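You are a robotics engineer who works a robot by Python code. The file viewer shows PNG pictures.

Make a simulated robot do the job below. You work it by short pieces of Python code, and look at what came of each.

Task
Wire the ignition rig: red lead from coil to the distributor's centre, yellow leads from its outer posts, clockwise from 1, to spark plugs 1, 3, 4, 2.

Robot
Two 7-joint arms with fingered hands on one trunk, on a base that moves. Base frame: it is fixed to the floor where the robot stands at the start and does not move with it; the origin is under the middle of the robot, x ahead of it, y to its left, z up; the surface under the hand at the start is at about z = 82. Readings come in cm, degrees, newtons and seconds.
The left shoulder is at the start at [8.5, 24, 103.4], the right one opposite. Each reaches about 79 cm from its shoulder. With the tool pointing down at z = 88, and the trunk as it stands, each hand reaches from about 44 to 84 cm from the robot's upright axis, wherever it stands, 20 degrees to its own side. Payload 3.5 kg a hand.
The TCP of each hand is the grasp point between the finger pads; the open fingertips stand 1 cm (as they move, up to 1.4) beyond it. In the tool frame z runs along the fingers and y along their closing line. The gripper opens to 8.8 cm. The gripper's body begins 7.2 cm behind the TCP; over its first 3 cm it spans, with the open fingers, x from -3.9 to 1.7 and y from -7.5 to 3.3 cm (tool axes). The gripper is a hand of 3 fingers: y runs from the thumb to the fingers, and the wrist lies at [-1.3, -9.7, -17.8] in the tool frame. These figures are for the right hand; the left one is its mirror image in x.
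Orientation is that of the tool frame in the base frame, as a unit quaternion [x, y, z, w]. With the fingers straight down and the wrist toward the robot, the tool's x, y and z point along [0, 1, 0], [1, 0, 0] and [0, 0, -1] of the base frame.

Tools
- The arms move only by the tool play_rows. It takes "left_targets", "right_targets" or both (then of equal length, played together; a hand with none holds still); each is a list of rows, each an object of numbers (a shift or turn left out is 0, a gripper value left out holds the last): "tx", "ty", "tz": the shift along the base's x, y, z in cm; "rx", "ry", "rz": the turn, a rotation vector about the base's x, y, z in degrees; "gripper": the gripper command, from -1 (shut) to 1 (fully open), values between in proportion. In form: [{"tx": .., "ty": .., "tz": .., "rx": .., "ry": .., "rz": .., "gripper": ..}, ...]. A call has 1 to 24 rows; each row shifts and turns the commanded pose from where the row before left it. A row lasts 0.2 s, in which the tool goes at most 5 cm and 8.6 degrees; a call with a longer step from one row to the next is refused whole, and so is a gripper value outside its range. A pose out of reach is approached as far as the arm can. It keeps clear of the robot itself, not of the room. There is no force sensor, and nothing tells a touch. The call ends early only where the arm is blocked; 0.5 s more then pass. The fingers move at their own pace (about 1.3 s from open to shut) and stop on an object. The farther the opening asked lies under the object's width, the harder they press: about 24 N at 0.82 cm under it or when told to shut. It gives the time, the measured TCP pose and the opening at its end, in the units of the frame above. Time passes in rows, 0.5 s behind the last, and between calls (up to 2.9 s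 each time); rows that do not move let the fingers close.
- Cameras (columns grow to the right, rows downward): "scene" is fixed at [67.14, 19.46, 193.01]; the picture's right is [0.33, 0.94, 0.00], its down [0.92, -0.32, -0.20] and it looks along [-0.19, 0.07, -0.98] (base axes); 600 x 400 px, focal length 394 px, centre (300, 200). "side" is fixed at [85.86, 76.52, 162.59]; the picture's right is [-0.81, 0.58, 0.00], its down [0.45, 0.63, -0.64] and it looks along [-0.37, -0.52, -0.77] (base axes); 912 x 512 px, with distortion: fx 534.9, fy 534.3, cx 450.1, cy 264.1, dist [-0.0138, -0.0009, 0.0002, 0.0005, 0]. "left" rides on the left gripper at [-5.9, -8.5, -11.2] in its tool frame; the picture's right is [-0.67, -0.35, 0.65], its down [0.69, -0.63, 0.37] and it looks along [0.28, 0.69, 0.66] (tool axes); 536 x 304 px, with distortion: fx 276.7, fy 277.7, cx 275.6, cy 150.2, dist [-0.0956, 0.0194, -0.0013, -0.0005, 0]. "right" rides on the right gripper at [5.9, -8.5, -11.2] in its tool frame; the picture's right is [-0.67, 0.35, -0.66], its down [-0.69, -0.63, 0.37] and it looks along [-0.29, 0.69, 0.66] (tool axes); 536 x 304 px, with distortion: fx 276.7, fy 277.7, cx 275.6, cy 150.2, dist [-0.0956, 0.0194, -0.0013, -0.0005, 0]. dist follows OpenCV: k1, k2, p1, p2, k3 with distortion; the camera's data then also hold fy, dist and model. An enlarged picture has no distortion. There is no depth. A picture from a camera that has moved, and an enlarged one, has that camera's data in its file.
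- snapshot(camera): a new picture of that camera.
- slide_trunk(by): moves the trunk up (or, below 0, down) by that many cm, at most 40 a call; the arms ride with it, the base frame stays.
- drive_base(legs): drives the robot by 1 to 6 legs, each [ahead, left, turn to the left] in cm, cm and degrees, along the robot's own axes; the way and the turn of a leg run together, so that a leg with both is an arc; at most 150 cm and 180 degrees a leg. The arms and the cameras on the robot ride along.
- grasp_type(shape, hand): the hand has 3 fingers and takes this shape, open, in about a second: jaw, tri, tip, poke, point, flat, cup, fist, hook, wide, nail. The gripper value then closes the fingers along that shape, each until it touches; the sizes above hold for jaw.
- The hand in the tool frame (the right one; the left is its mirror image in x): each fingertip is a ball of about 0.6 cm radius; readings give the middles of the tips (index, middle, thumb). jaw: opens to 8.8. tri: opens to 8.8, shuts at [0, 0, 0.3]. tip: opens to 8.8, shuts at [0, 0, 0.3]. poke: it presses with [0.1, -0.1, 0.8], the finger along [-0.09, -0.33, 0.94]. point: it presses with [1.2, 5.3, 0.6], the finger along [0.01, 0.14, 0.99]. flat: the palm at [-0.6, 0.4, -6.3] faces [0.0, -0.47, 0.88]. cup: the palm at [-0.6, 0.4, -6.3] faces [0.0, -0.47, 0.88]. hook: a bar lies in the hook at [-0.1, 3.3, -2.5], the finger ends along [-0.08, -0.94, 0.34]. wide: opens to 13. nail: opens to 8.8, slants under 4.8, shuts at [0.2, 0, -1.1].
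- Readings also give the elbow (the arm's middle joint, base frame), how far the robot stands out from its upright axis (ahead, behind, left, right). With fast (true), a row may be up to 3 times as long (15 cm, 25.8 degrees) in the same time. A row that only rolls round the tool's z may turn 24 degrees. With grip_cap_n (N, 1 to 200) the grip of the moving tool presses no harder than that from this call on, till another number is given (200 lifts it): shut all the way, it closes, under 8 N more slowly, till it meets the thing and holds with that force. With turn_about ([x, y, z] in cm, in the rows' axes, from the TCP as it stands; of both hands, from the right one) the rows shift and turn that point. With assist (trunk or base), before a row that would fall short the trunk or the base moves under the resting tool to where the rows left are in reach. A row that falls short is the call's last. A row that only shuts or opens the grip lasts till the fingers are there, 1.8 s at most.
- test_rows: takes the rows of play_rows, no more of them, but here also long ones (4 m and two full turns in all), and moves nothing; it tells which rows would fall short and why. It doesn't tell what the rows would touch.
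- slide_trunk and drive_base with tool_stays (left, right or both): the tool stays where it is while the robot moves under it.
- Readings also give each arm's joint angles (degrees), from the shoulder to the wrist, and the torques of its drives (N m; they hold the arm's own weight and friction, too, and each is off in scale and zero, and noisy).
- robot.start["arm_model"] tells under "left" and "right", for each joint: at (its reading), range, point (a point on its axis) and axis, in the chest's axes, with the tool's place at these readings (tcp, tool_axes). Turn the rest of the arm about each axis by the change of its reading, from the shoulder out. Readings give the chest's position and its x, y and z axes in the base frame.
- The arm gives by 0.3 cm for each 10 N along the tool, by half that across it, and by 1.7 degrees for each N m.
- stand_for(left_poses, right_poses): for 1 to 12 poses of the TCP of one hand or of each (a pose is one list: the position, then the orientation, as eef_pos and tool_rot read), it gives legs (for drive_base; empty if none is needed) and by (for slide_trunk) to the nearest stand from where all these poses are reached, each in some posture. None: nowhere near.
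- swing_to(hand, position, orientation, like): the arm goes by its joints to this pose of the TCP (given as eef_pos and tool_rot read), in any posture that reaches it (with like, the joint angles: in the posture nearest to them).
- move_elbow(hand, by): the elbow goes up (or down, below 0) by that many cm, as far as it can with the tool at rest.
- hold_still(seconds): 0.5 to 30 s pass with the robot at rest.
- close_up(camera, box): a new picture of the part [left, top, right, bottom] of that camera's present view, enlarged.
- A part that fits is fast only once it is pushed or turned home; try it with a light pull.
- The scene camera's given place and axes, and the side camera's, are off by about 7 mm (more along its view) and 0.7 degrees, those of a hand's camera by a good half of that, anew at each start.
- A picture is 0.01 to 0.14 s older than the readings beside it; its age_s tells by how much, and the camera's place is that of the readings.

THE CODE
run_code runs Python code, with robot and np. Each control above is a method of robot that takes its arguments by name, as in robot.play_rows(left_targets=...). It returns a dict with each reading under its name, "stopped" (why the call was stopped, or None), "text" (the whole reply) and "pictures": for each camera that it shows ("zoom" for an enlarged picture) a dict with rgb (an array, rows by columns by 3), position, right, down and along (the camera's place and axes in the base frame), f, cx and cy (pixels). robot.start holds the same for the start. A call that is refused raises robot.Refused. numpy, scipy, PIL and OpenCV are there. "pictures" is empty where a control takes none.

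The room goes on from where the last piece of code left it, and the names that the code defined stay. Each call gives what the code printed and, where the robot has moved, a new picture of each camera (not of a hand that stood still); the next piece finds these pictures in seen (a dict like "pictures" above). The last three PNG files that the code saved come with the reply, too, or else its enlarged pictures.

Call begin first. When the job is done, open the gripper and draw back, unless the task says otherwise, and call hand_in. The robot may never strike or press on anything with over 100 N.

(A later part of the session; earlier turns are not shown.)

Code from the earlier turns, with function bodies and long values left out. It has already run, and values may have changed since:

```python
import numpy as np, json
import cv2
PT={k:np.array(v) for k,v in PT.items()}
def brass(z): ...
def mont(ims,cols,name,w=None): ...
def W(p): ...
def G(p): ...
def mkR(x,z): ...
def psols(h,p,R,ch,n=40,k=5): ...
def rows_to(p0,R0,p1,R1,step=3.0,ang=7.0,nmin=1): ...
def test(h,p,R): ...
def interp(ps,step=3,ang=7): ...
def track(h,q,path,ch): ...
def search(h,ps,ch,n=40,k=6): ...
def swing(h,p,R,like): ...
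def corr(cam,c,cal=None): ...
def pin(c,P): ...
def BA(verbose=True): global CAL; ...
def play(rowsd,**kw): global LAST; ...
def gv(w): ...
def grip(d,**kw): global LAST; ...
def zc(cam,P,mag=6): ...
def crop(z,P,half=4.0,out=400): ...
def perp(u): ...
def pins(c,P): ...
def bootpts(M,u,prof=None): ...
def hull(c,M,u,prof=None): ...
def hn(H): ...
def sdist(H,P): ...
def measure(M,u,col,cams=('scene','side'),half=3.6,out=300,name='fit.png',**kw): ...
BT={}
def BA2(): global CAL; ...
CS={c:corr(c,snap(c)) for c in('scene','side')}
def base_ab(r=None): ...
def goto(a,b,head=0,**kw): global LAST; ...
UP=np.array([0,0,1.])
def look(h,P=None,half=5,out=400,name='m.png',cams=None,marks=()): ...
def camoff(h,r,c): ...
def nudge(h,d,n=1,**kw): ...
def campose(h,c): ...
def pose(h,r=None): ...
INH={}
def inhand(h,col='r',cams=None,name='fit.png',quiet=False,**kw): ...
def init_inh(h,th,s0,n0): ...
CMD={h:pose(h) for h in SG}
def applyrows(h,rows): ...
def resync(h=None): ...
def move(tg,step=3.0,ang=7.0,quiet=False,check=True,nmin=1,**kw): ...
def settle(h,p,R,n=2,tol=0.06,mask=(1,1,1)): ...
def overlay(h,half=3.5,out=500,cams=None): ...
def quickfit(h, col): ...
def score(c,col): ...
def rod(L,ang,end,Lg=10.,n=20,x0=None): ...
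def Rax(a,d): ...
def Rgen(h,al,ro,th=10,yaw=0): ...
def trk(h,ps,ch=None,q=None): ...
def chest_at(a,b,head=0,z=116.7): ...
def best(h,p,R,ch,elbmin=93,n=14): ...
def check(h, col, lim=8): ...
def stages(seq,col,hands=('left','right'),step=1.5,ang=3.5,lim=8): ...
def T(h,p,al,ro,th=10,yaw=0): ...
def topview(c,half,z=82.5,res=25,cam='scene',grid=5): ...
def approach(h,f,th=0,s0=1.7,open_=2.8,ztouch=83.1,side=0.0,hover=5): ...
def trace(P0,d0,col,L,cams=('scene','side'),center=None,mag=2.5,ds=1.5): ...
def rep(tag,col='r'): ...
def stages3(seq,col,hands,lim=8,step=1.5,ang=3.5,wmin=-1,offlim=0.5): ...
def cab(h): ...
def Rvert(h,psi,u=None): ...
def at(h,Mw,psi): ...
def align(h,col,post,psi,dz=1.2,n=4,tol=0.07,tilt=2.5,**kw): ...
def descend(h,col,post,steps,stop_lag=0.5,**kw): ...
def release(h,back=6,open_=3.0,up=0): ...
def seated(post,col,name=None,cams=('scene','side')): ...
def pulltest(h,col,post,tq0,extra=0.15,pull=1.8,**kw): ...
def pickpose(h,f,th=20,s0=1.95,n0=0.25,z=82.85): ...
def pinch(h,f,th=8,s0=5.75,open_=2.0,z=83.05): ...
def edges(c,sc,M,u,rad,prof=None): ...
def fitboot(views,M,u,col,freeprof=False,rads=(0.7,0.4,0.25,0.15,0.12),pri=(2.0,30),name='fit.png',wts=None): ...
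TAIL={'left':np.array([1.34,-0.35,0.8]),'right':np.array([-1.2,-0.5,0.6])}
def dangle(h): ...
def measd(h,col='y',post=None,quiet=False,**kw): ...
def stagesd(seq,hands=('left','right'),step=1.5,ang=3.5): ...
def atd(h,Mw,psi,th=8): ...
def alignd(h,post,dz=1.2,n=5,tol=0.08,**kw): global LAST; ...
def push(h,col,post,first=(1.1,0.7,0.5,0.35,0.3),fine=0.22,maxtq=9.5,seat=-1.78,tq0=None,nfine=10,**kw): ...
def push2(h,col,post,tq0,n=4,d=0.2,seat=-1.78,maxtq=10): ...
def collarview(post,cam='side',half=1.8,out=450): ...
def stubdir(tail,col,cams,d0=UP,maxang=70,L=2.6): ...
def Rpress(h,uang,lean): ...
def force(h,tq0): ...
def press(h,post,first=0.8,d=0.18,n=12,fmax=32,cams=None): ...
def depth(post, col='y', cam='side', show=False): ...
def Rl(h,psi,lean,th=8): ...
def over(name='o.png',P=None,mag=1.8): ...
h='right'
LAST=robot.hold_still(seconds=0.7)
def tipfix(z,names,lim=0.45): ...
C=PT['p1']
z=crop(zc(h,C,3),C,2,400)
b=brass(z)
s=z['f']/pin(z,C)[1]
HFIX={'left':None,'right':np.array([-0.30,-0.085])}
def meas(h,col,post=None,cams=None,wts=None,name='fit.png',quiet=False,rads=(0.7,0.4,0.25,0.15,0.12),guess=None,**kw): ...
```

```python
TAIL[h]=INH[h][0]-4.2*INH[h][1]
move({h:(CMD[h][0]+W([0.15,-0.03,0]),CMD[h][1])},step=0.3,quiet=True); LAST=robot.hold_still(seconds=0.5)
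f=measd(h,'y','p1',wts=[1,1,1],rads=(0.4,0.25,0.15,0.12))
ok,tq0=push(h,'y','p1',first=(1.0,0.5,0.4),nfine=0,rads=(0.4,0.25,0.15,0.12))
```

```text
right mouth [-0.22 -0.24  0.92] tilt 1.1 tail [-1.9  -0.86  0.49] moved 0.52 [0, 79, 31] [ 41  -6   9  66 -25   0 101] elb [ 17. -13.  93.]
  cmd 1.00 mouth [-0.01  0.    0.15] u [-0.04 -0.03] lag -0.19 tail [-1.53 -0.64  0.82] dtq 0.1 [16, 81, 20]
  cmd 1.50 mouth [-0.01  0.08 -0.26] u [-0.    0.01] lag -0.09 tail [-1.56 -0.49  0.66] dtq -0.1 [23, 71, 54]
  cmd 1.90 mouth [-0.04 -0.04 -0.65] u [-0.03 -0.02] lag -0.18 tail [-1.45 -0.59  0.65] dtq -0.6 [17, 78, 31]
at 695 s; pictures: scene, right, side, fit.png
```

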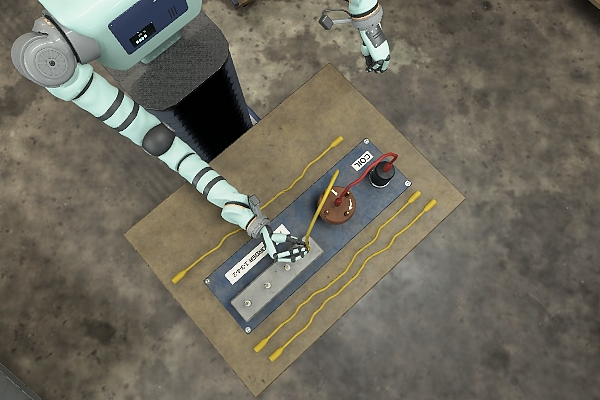

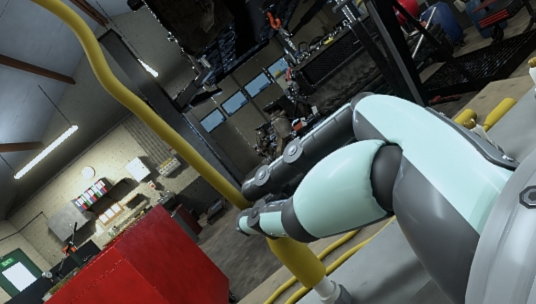

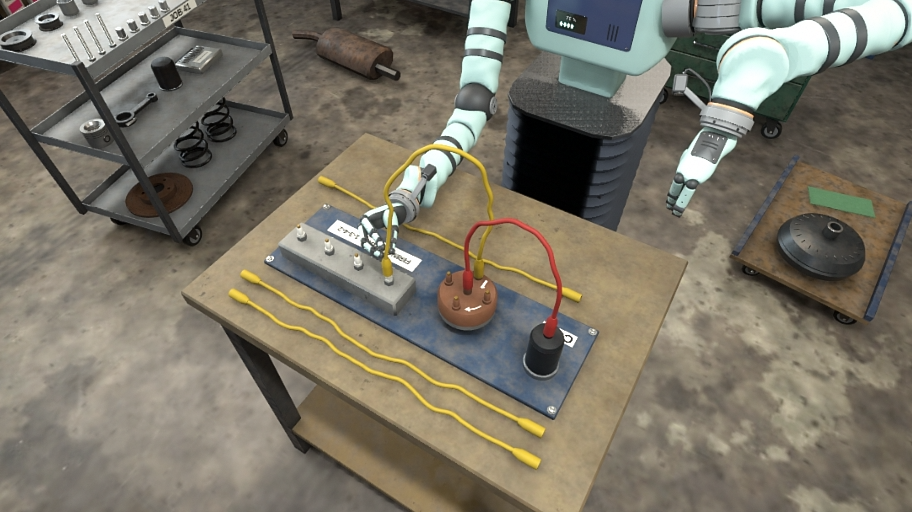

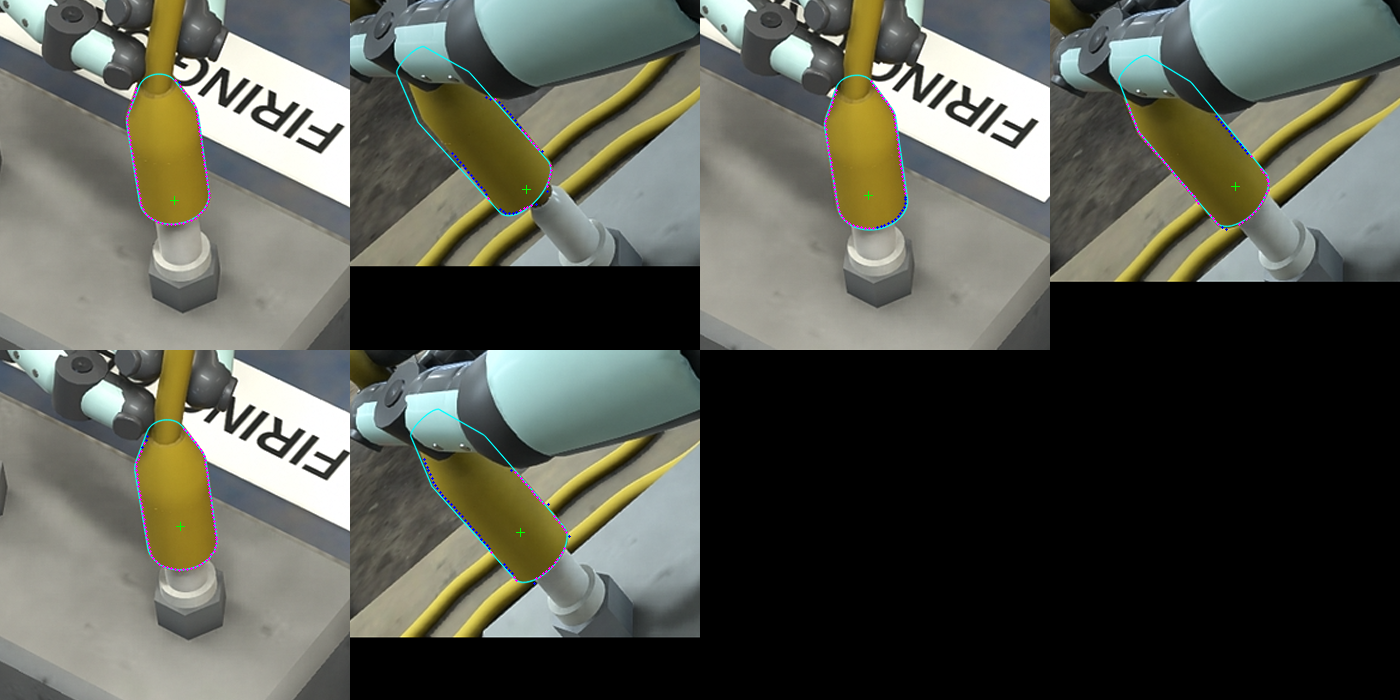

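```python
def mvz(h,d,e=0):
    pc,Rc=CMD[h]; play({h:rows_to(pc,Rc,pc+d*UP+e,Rc,step=0.25)}); CMD[h]=(pc+d*UP+e,Rc)
def seat(h,post,t0,steps=(0.3,0.3,0.25,0.2,0.2,0.2,0.2,0.2,0.2),fmax=26,cam='side'):
    ims=[]; z0=pose(h)[0][2]; c0=CMD[h][0][2]; d0=depth(post,cam=cam)[0]
    for d in steps:
        mvz(h,-d); F=force(h,t0); dp=depth(post,cam=cam); dh=pose(h)[0][2]-z0
        C=PT[post]+1.2*UP; ims.append(crop(zc(cam,C,6),C,4.2,300)['rgb'])
        print('  cmd %.2f hand %.2f'%(CMD[h][0][2]-c0,dh),'depth',dp,'slip %.2f'%(dp[0]-d0-dh),'F',F.round(1),'w',LAST[h+'_gripper_width'])
        if dp[0]<-1.82 or F[2]<-fmax or dp[0]-d0-dh>0.7: break
    mont(ims[-8:],4,'fit.png'); return dp[0]<-1.82
grip({h:0},grip_cap_n=20); LAST=robot.hold_still(seconds=0.5); t0=list(LAST[h+'_joint torques']); print(depth('p1'))
ok=seat(h,'p1',t0)
```

```text
right w 0.0 [[0.68, 0.17, 0.36], [-0.7, 0.2, 0.47], [-0.01, -1.3, 0.35]]
(np.float64(-0.63), np.float64(1.73))
  cmd -0.30 hand -0.15 depth (np.float64(-0.7), np.float64(1.75)) slip 0.08 F [ 0.8  0.2 -1.2] w 0.0
  cmd -0.60 hand -0.41 depth (np.float64(-0.83), np.float64(1.63)) slip 0.21 F [ 1.4  0.8 -2.5] w 0.0
  cmd -0.85 hand -0.73 depth (np.float64(-1.2), np.float64(1.7)) slip 0.16 F [ 0.1  0.3 -2.7] w 0.0
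  cmd -1.05 hand -0.88 depth (np.float64(-1.2), np.float64(1.71)) slip 0.31 F [ 1.2  1.  -5.6] w 0.0
  cmd -1.25 hand -0.95 depth (np.float64(-1.28), np.float64(1.71)) slip 0.30 F [ 0.6  1.2 -7.3] w 0.0
  cmd -1.45 hand -1.09 depth (np.float64(-1.38), np.float64(1.67)) slip 0.34 F [  1.5   0.5 -10.2] w 0.0
  cmd -1.65 hand -1.09 depth (np.float64(-1.43), np.float64(1.63)) slip 0.29 F [ -1.4   0.9 -12.8] w 0.0
  cmd -1.85 hand -1.23 depth (np.float64(-1.45), np.float64(1.58)) slip 0.41 F [ -1.4   0.1 -13.8] w 0.0
  cmd -2.05 hand -1.17 depth (np.float64(-1.48), np.float64(1.54)) slip 0.32 F [ -0.3   1.2 -15.3] w 0.0
at 706 s; pictures: scene, right, side, fit.png
```

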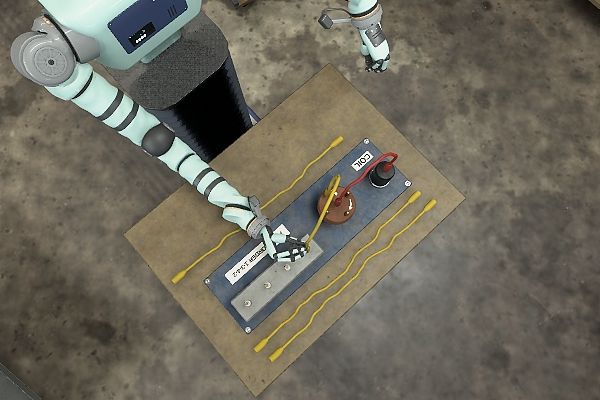

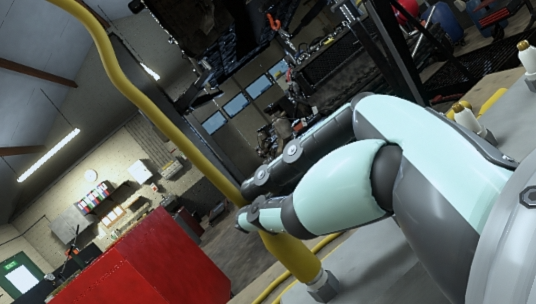

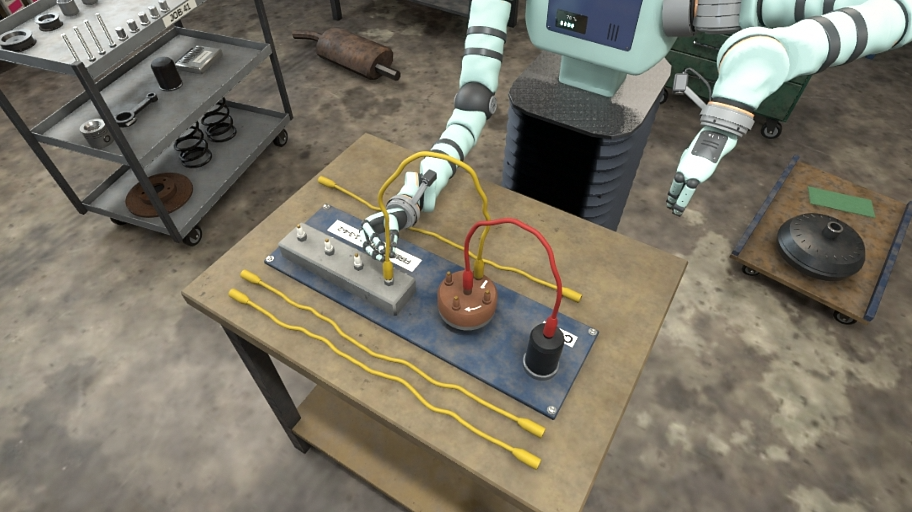

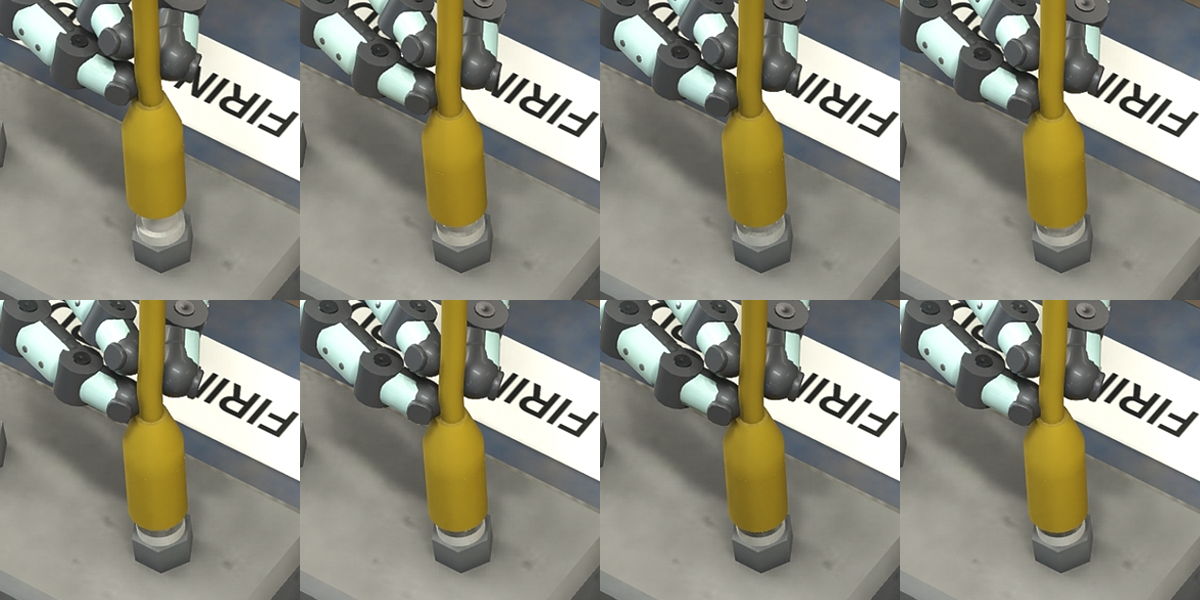

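```python
ok=seat(h,'p1',t0,steps=(0.2,)*6)
```

```text
cmd -0.20 hand -0.42 depth (np.float64(-1.85), np.float64(1.78)) slip 0.05 F [ -0.8   0.1 -12.9] w 0.0
at 707 s; pictures: scene, right, side, fit.png
```

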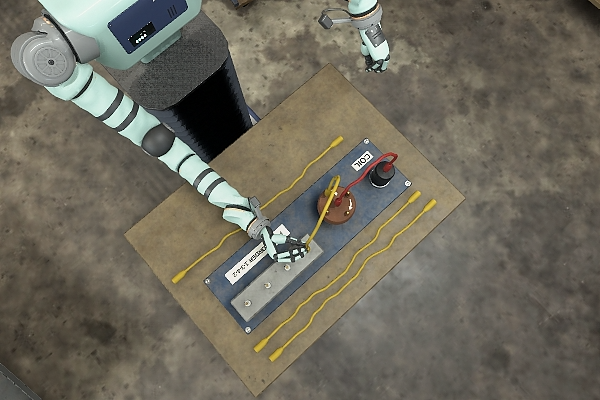

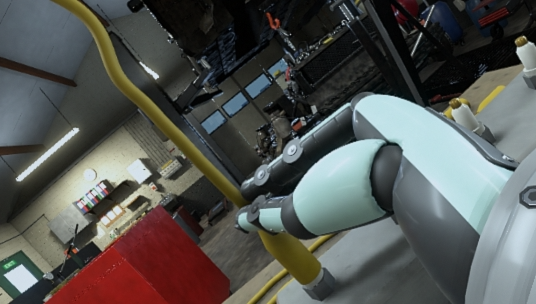

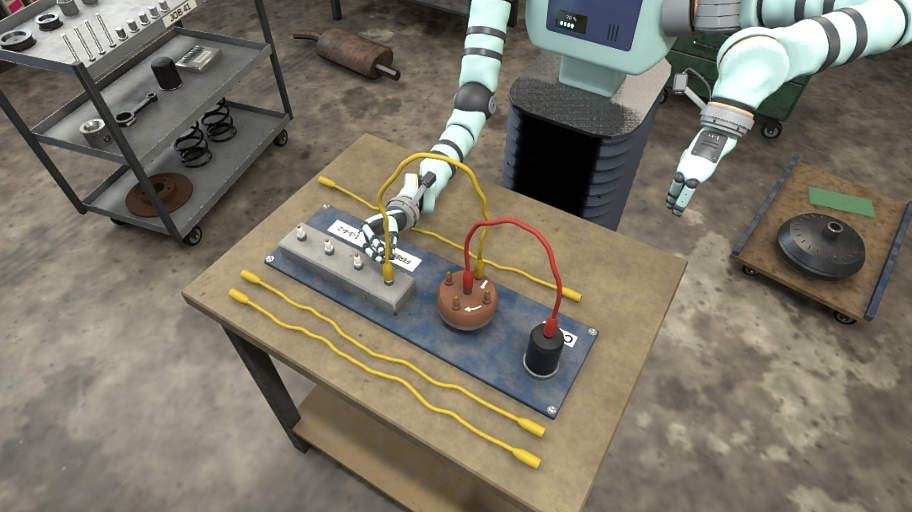

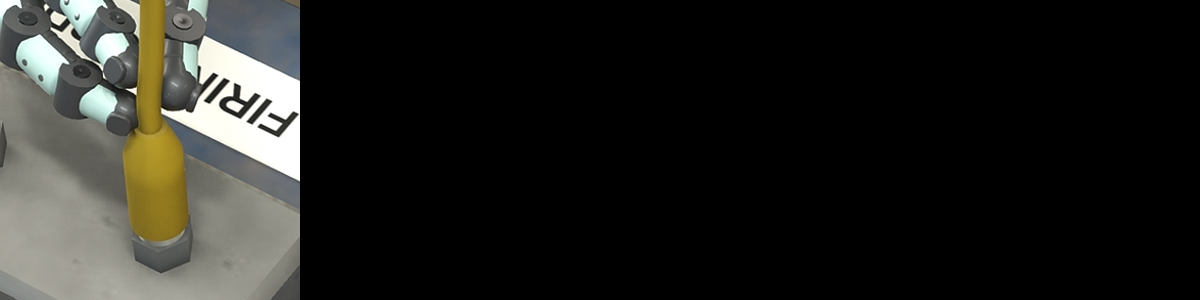

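```python
def ptest(h,post,t0,extra=(0.2,0.2),pull=4.0,cam='side'):
    for d in extra:
        mvz(h,-d); print('  extra',depth(post,cam=cam),force(h,t0).round(1))
    for k,d in enumerate([0.6]+[0.2]*7):
        mvz(h,d); F=force(h,t0)
        if F[2]>pull: break
    dp=depth(post,cam=cam); print('  pull',F.round(1),'steps',k,'depth',dp); return dp[0]<-1.75
print(ptest(h,'p1',t0))
```

```text
extra (np.float64(-1.88), np.float64(1.78)) [ -0.8   2.5 -16.3]
  extra (np.float64(-1.88), np.float64(1.79)) [ -1.7   1.6 -19.6]
  pull [1.4 0.  6. ] steps 3 depth (np.float64(-1.85), np.float64(1.74))
True
at 712 s; pictures: scene, side, 2293_zoom.png, 2295_zoom.png, 2300_zoom.png
```

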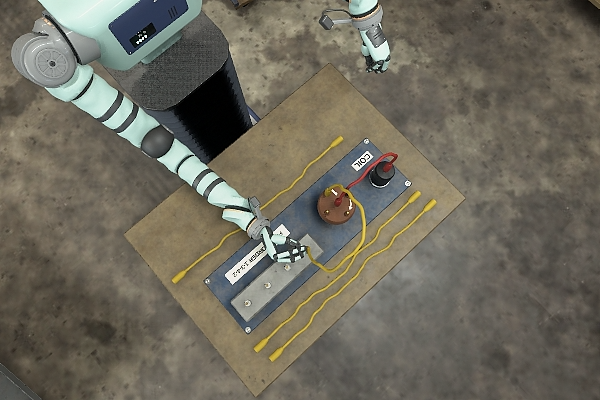

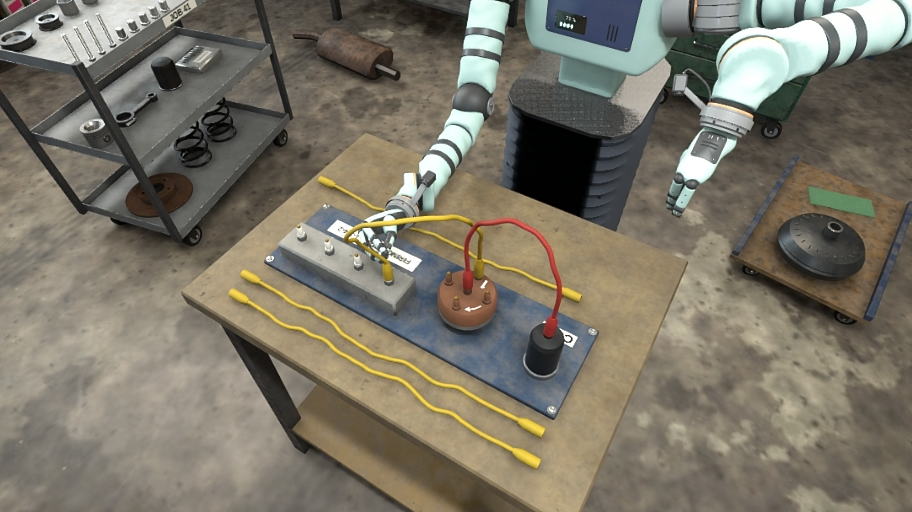

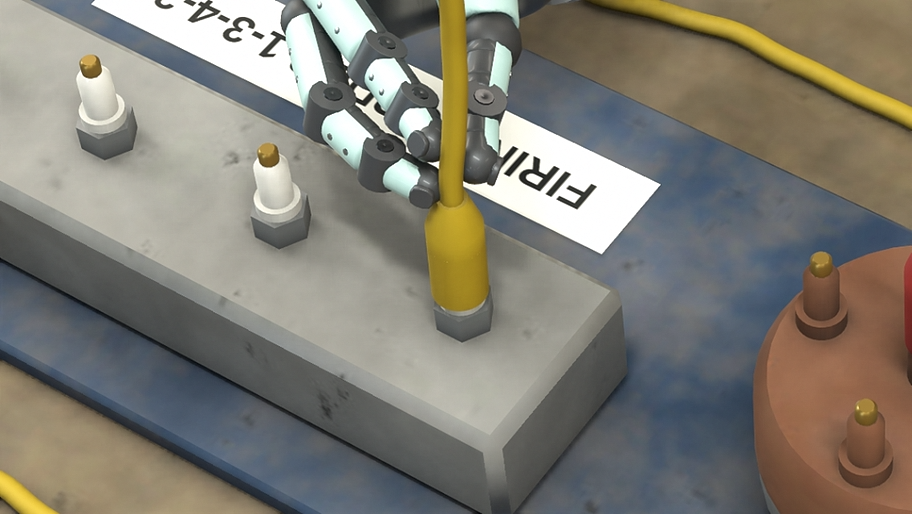

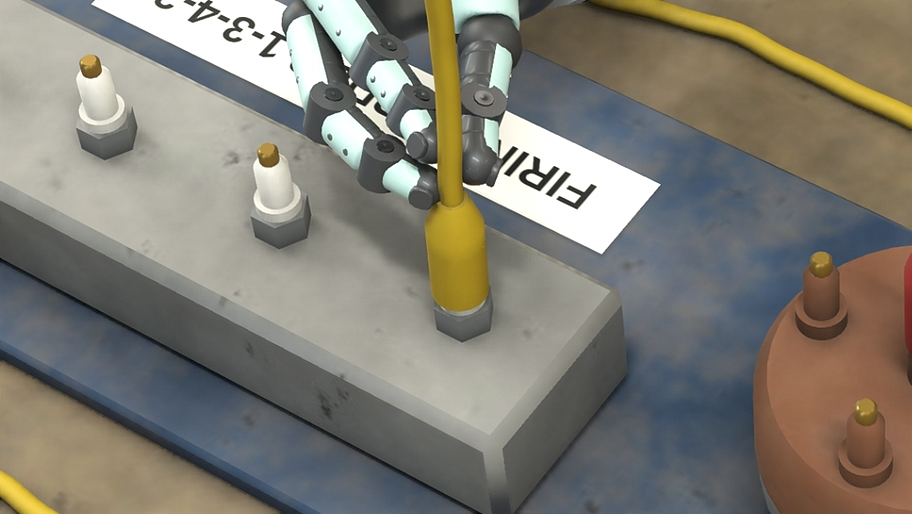

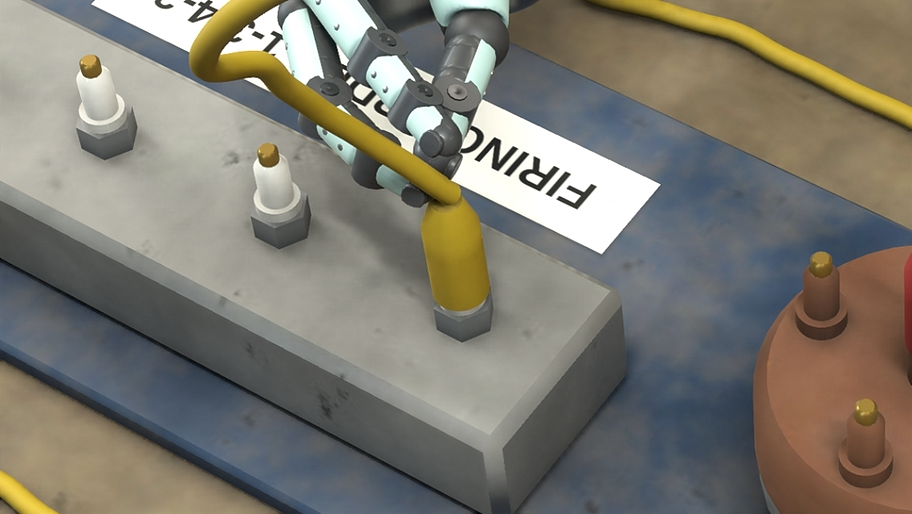

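```python
mvz(h,-0.2)
z=CMD[h][1][:,2].copy(); z[2]=0; z/=np.linalg.norm(z)
move({h:(CMD[h][0]-1.5*z,CMD[h][1])},step=0.5,quiet=True)
grip({h:2.0},grip_cap_n=12)
move({h:(CMD[h][0]-6*z+4*UP,CMD[h][1])},step=1.5)
LAST=robot.hold_still(seconds=1.5)
print(depth('p1'),depth('A'),depth('ctr','r'),depth('coil','r')); f=seated('p1','y',name='fit.png')
over(P=W([64,3,92]),mag=2.4)
```

```text
right w 1.83 [[0.77, 1.54, 0.3], [-0.78, 1.54, 0.26], [-0.02, -1.76, 0.37]]
right at [58.78 -8.24 97.91] err [-0.08 -0.1  -0.02] rot 0.3 w 1.85 q [ 28.   2.   1.  86.  -0. -10.  91.] elb [ 12. -18.  90.]
(np.float64(-1.85), np.float64(1.78)) (np.float64(-1.9), np.float64(1.09)) (np.float64(-1.93), np.float64(1.63)) (np.float64(-1.9), np.float64(1.76))
p1 mouth-post [-0.04 -0.03 -1.93] tilt 0.2 [(35, 40), (84, 84)]
(400, 600, 3) (514, 912, 3)
at 719 s; pictures: scene, right, side, fit.png, o.png
```

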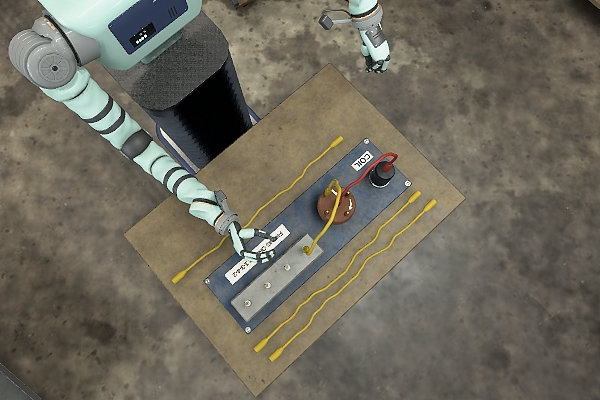

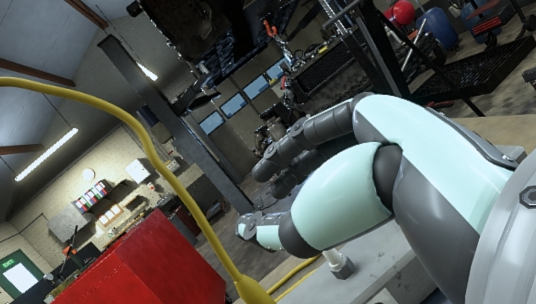

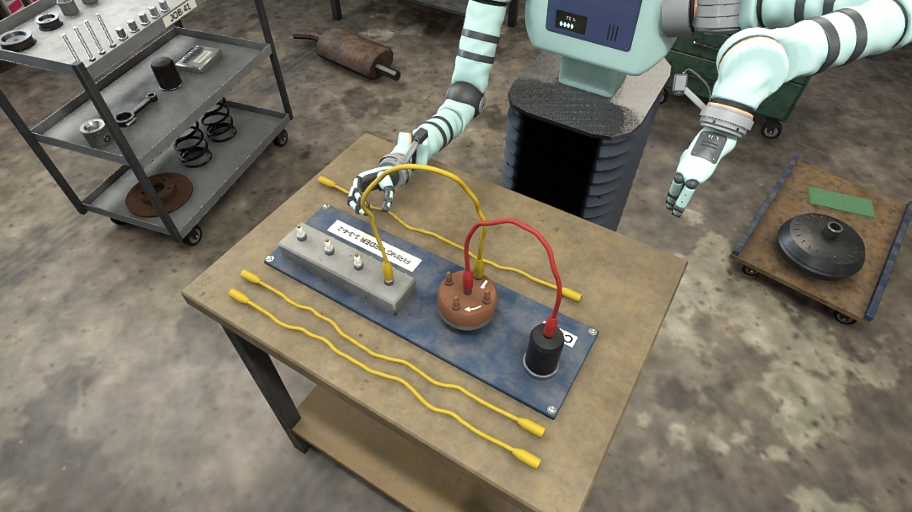

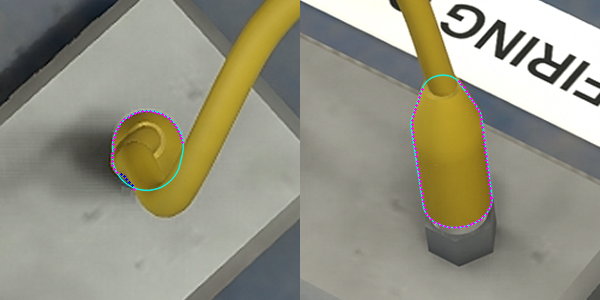

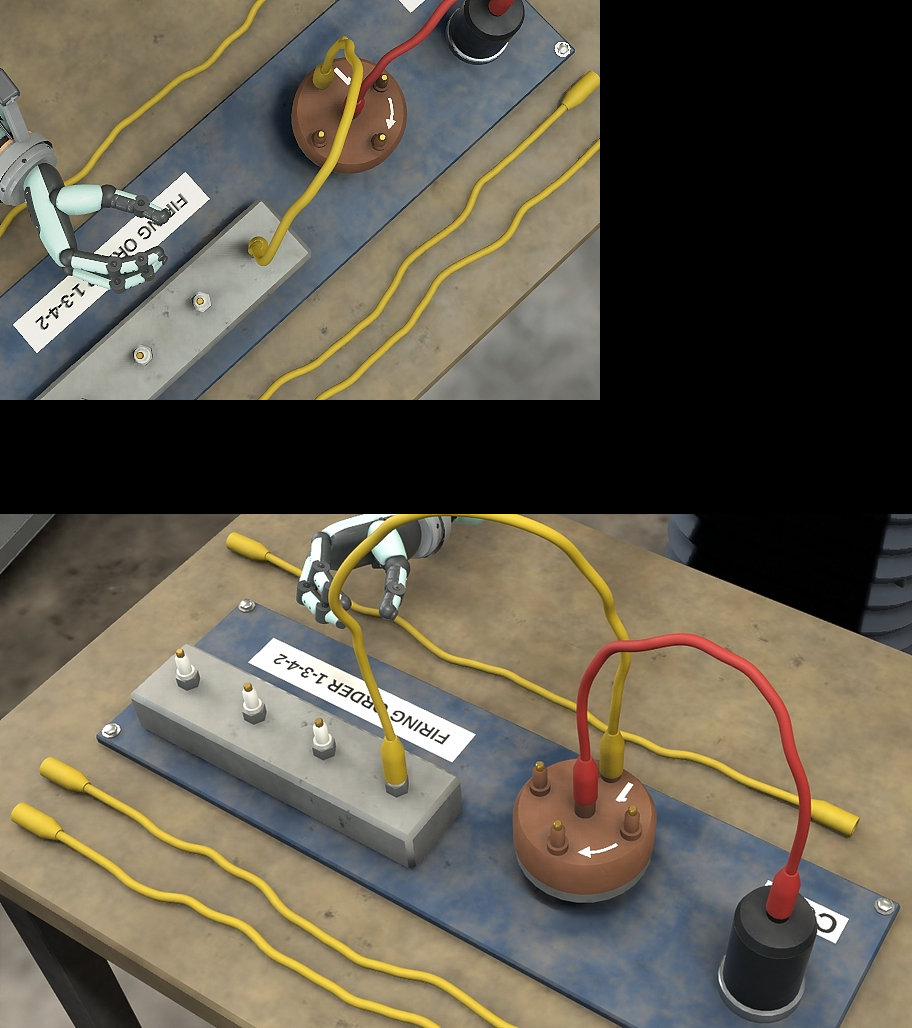

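```python
for k in range(2):
    LAST=robot.hold_still(seconds=2)
    pts,ims=trace(PT['A']+2.3*UP,UP,'y',53,center=W([61,4,103]),mag=2.2); print(G(pts)[::3].round(1).tolist())
Y1=pts.copy(); mont(ims,1,'o.png')
pr,ims=trace(PT['ctr']+2.3*UP,UP,'r',40,center=W([61,19,103]),mag=2.2); print(G(pr)[::3].round(1).tolist())
```

```text
[[57.4, 11.8, 95.0], [58.2, 10.4, 99.0], [58.7, 9.5, 103.4], [59.2, 8.7, 107.8], [59.6, 8.0, 112.2], [60.3, 6.9, 116.4], [60.8, 6.1, 120.8], [61.3, 5.2, 125.2], [61.8, 4.3, 129.6], [62.4, 3.4, 133.9], [62.9, 2.6, 138.3], [63.4, 1.7, 142.7]]
[[57.4, 11.8, 95.0], [58.2, 10.4, 99.0], [58.7, 9.5, 103.4], [59.2, 8.7, 107.8], [59.6, 8.0, 112.2], [60.3, 6.9, 116.4], [60.8, 6.1, 120.8], [61.3, 5.2, 125.2], [61.8, 4.3, 129.6], [62.4, 3.4, 133.9], [62.9, 2.6, 138.3], [63.4, 1.7, 142.7]]
[[61.1, 11.8, 96.0], [61.5, 11.5, 100.4], [61.4, 12.1, 104.9], [61.8, 14.4, 108.6], [61.7, 18.0, 111.1], [61.9, 22.5, 110.9], [63.0, 25.5, 107.9], [63.0, 27.2, 103.7], [63.1, 27.4, 99.3]]
at 723 s; pictures: scene, side, o.png
```

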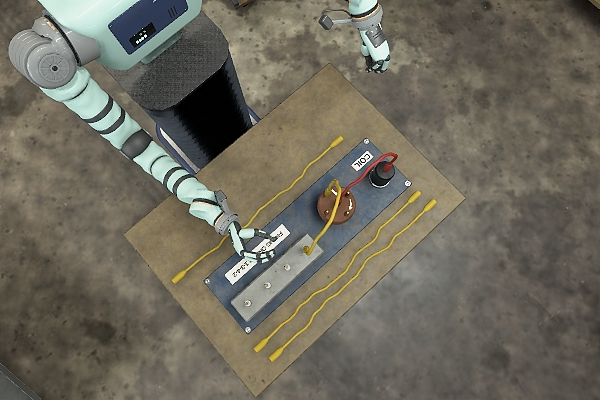

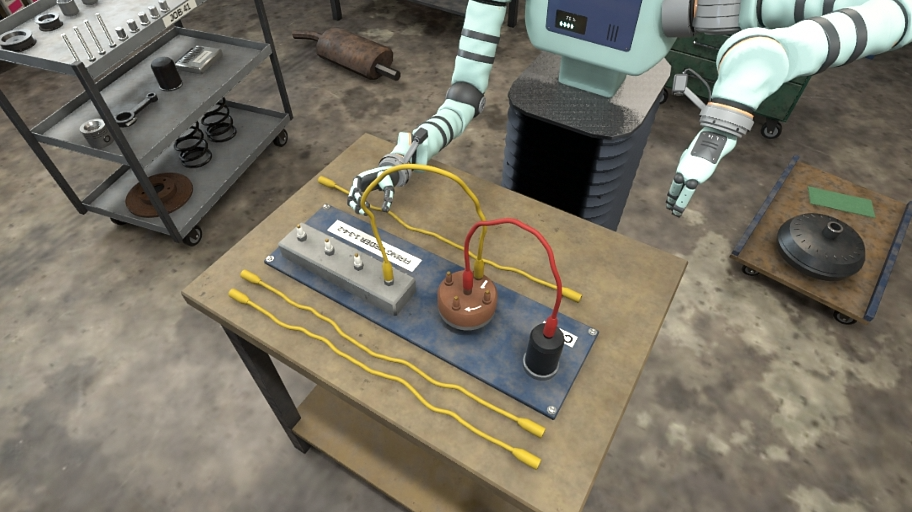

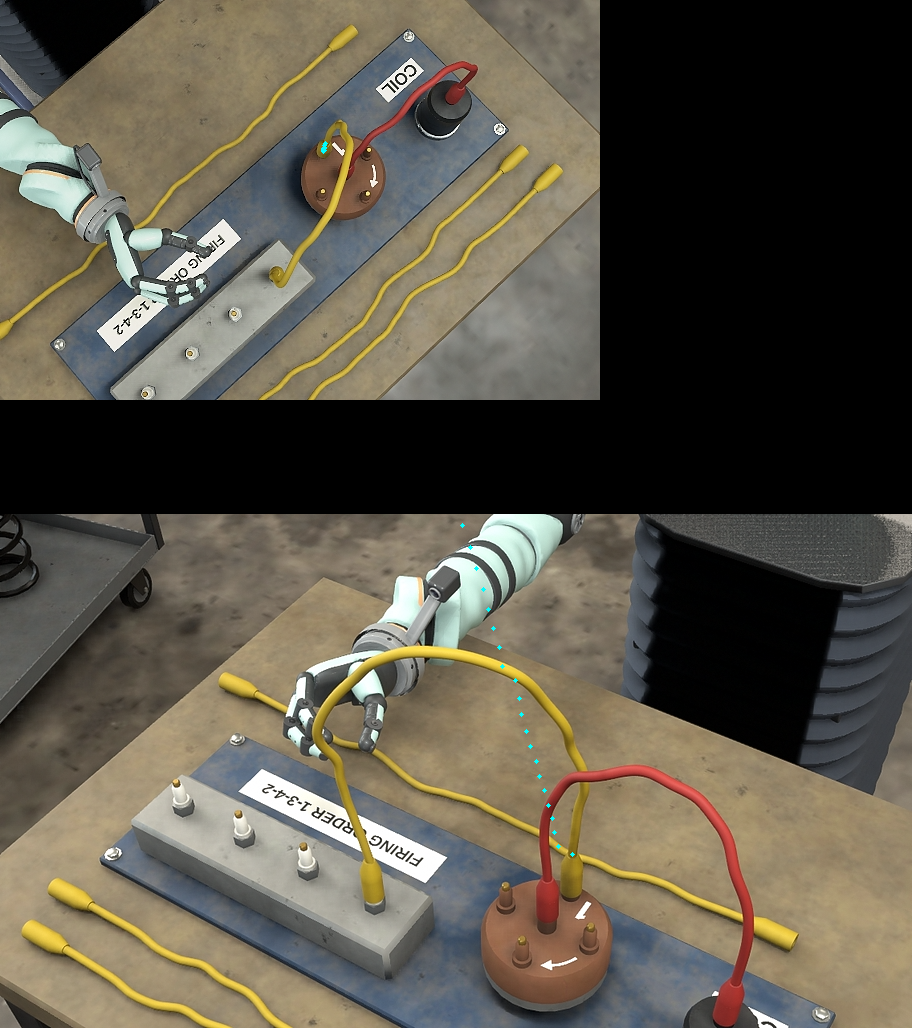

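```python
print({k:(G(v['M']).round(2),G(v['u']).round(2)) if isinstance(v,dict) else v for k,v in BT.items()})
fL=measure(BT['Y2L']['M'],BT['Y2L']['u'],'y',name=None); fR=measure(BT['Y2R']['M'],BT['Y2R']['u'],'y',name=None)
for f in(fL,fR): print(G(f['M']),G(f['u']),f['st'])
mont(fL['ims']+fR['ims'],4,'fit.png')
pR,RR=pickpose('right',fR,th=8,s0=5.75,n0=0); pL,RL=pickpose('left',fL,th=8,s0=5.75,n0=0)
seqR=[T('right',(50,-18,104),90,40,8),T('right',(47,-24,103),60,20,8),T('right',(46,-27,100),30,5,8),(pR+10*UP,RR),(pR,RR)]
trk('right',seqR); trk('left',[(pL+10*UP,RL),(pL,RL)])
```

```text
{'RL': (array([36.34, 31.93, 82.8 ]), array([-0.29,  0.96,  0.01])), 'RR': (array([ 45.01, -13.6 ,  82.83]), array([ 0.  , -1.  , -0.02])), 'Y1L': (array([42.03, 36.11, 82.79]), array([-0.05,  1.  ,  0.01])), 'Y1R': (array([ 43.61, -26.5 ,  82.89]), array([-0.01, -1.  ,  0.  ])), 'Y2L': (array([46.93, 27.66, 82.8 ]), array([ 0.03,  1.  , -0.01])), 'Y2R': (array([ 46.41, -34.61,  82.88]), array([ 0.01, -1.  , -0.01])), 'Y3L': (array([73.63, 32.76, 82.85]), array([-0.02,  1.  , -0.01])), 'Y3R': (array([ 74.84, -29.56,  82.84]), array([ 0.01, -1.  , -0.02])), 'Y4L': (array([78.32, 34.25, 82.85]), array([-0.02,  1.  , -0.01])), 'Y4R': (array([ 79.28, -28.07,  82.86]), array([ 0.01, -1.  , -0.  ]))}
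[46.94 27.66 82.86] [0.03 1.   0.01] [(102, 102), (82, 93)]
[ 46.42 -34.61  82.88] [ 0.01 -1.    0.01] [(104, 106), (96, 97)]
   [ 50. -18. 104.] [ 18.  30.   1. 117.  36. -47. 108.] step 9 marg 24 elb [  7. -33.  91.] wr [ 31. -25. 105.]
   [ 47. -24. 103.] [ 18.  72.  -9. 111.  77. -34.  73.] step 8 marg 27 elb [  6. -46. 108.] wr [ 32. -35. 111.]
   [ 46. -27. 100.] [ 34.  81. -23. 107.  91. -57.  59.] step 5 marg 33 elb [  9. -47. 113.] wr [ 35. -34. 115.]
   [ 46. -29.  93.] [ 44.  72. -39. 107.  70. -80.  66.] step 4 marg 36 elb [ 13. -44. 111.] wr [ 37. -28. 111.]
   [ 46. -29.  83.] [ 37.  64. -42.  99.  55. -69.  64.] step 4 marg 36 elb [ 13. -43. 106.] wr [ 37. -28. 101.]
   [47. 22. 93.] [  98.   55. -102.  107.   72.  -72.  104.] step 5 marg 29 elb [ 25.  44. 123.] wr [ 37.  21. 111.]
   [47. 22. 83.] [  86.   48. -103.   98.   57.  -68.  108.] step 3 marg 37 elb [ 26.  42. 116.] wr [ 37.  21. 101.]
at 723 s; pictures: fit.png
```

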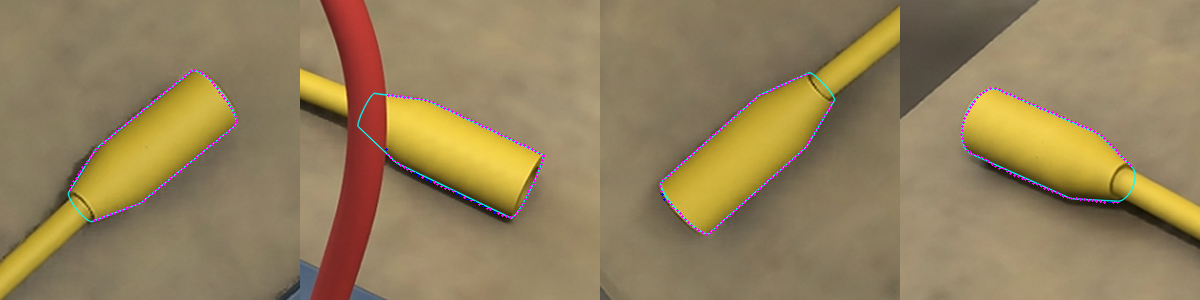

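```python
move({'right':(W([52,-15,102]),CMD['right'][1])},quiet=True)
for t in seqR[:3]: move({'right':t},quiet=True)
grip({'left':2.0,'right':2.0},grip_cap_n=12)
move({'right':(pR+7*UP,RR),'left':(pL+7*UP+W([-2,0,0]),RL)})
for hh in('left','right'): HFIX[hh]=None
```

```text
left w 1.94 [[-0.9, 1.47, 0.31], [0.85, 1.63, 0.28], [0.06, -1.73, 0.34]]
right w 1.85 [[0.77, 1.54, 0.3], [-0.78, 1.54, 0.26], [-0.02, -1.76, 0.37]]
right at [ 46.51 -28.91  89.97] err [ 0.17 -0.05  0.12] rot 0.2 w 1.85 q [ 40.  69. -37. 105.  66. -78.  65.] elb [ 13. -44. 109.]
left at [44.8  21.91 90.23] err [ 0.05 -0.    0.38] rot 0.4 w 1.95 q [  95.   55. -103.  111.   66.  -74.  111.] elb [ 25.  44. 122.]
at 732 s; pictures: scene, right, left, side
```

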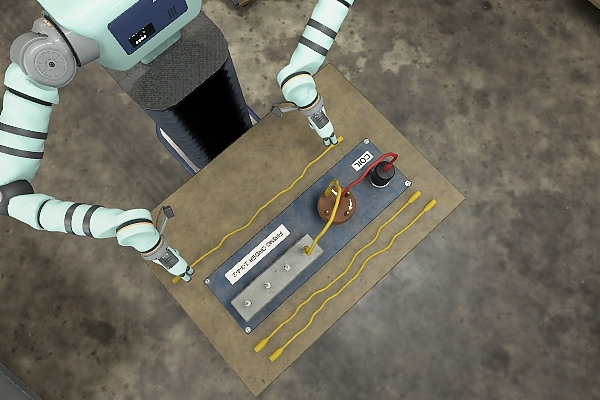

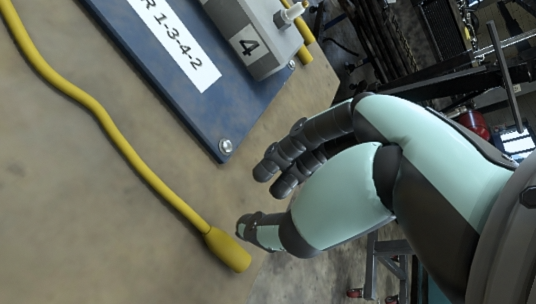

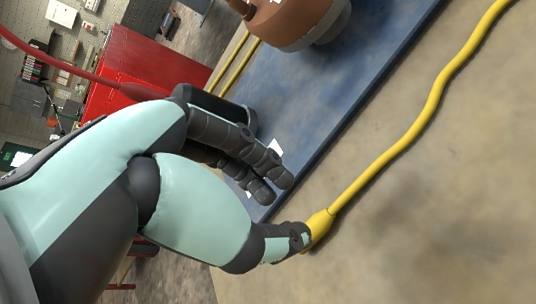

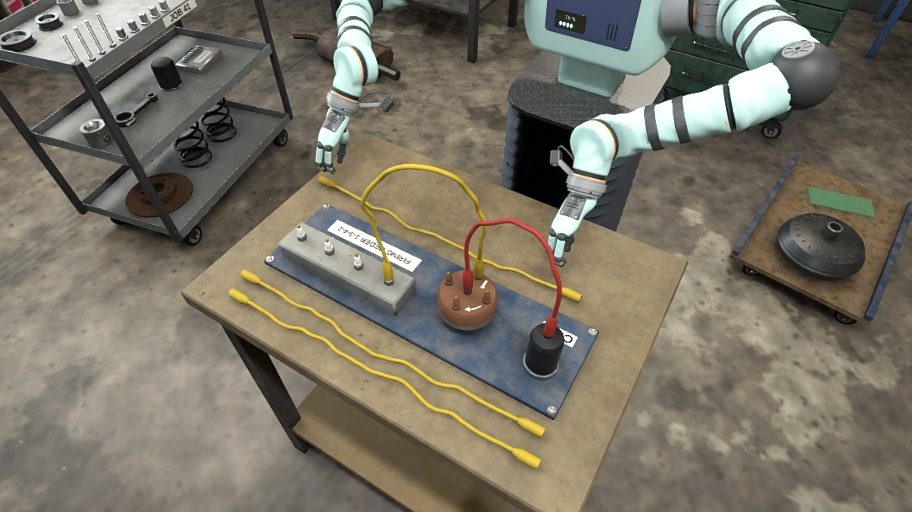

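```python
pinch('left',fL); pinch('right',fR)
ims=[]
for hh in('left','right'):
    f=meas(hh,'y',name=None); ims+=f['ims']; TAIL[hh]=INH[hh][0]-4.2*INH[hh][1]
mont(ims,3,'fit.png')
```

```text
left w 1.95 [[-0.9, 1.47, 0.31], [0.85, 1.63, 0.28], [0.06, -1.73, 0.34]]
left down, err [0.02 0.12 0.09] z 83.14
left w 0.03 [[-0.82, 0.38, 0.36], [0.7, 0.41, 0.54], [-0.02, -1.28, 0.43]]
right w 1.85 [[0.77, 1.54, 0.3], [-0.78, 1.54, 0.26], [-0.02, -1.76, 0.37]]
right down, err [ 0.11 -0.13  0.16] z 83.21
right w 0.38 [[0.86, 0.93, 0.39], [-0.76, 0.88, 0.36], [0.01, -1.04, 0.32]]
left mouth [45.31 27.07 84.05] uw [-0.28  0.88  0.39] tilt 112.7 u [ 0.92 -0.3  -0.26] tail [ 1.21 -0.32  1.09] [(42, 42), (79, 93), (75, 99)] fix [] tq [-0.65, -0.01, -0.15, -0.13]
right mouth [ 45.22 -34.58  83.49] uw [-0.2  -0.95  0.25] tilt 104.8 u [-0.97 -0.2  -0.12] tail [-1.76 -0.23  1.01] [(78, 79), (17, 44), (41, 85)] fix [] tq [0.79, 0.67, -0.27, -0.09]
at 747 s; pictures: scene, right, left, side, fit.png
```

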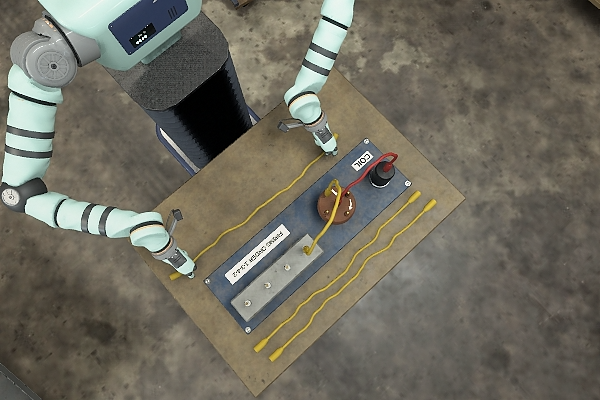

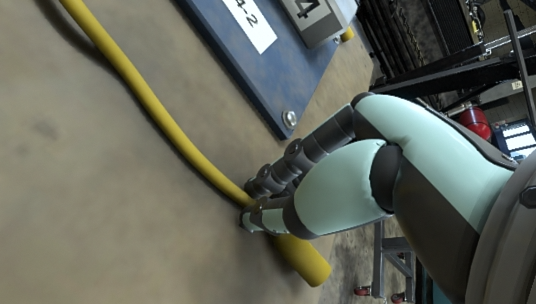

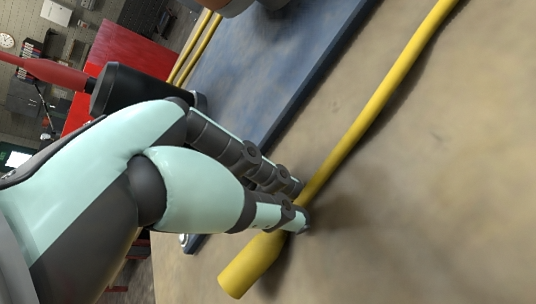

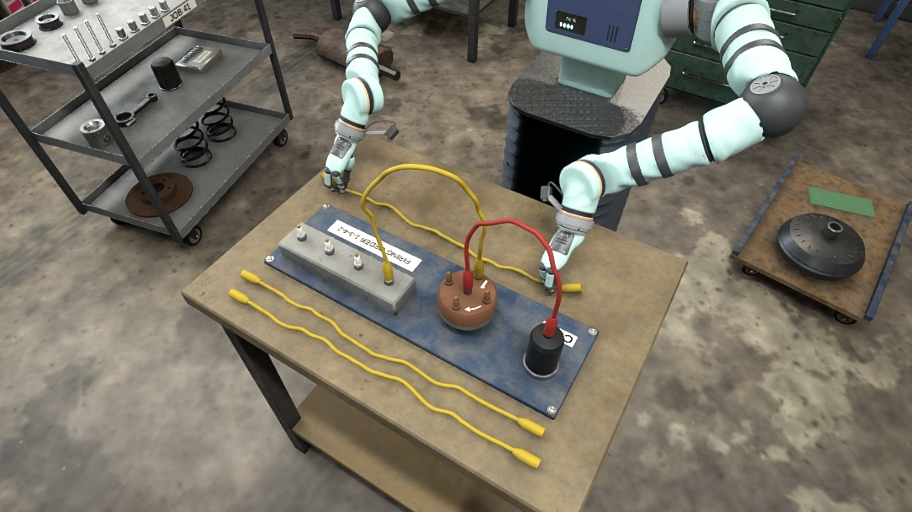

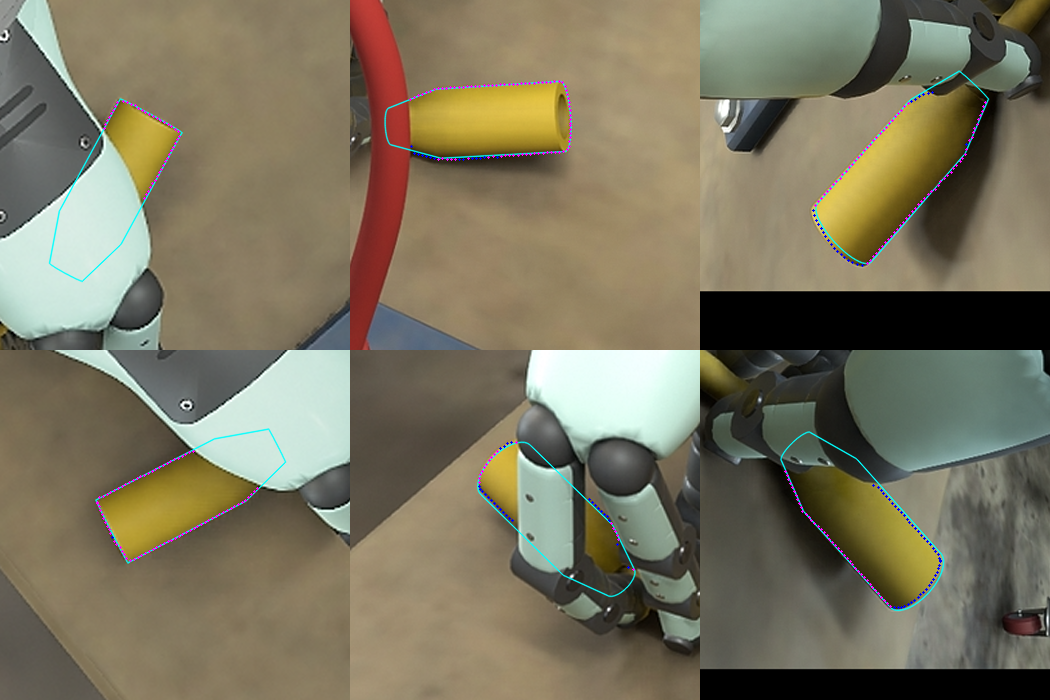

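```python
grip({'left':2.0,'right':2.0}); LAST=robot.hold_still(seconds=0.7)
ims=[];F={}
for hh,f0 in(('left',fL),('right',fR)):
    f=meas(hh,'y',name=None,guess=(f0['M'],f0['u'])); ims+=f['ims']; F[hh]=f; print(G(pose(hh)[0]),G(CMD[hh][0]))
mont(ims,3,'fit.png')
```

```text
left w 2.06 [[-0.62, 1.59, 0.4], [0.69, 1.6, 0.26], [-0.03, -1.7, 0.19]]
right w 1.98 [[0.74, 1.56, 0.2], [-0.77, 1.21, 0.11], [0.08, -0.47, -0.08]]
left mouth [47.4  27.51 82.86] uw [0.21 0.98 0.02] tilt 91.3 u [0.98 0.18 0.12] tail [ 1.25 -0.22  0.52] [(60, 60), (72, 91), (2, 9)] fix [] tq [-0.96, -0.33, -0.17, -0.1]
[46.72 22.08 83.1 ] [46.62 21.9  82.82]
right mouth [ 46.21 -34.67  82.88] uw [-0.11 -0.99  0.03] tilt 91.4 u [-0.99 -0.11  0.12] tail [-1.39  0.24  0.59] [(81, 84), (24, 37), (15, 30)] fix [] tq [1.07, 0.4, 0.34, -0.01]
[ 46.41 -29.04  83.16] [ 46.35 -28.85  82.96]
at 749 s; pictures: scene, right, left, side, fit.png
```

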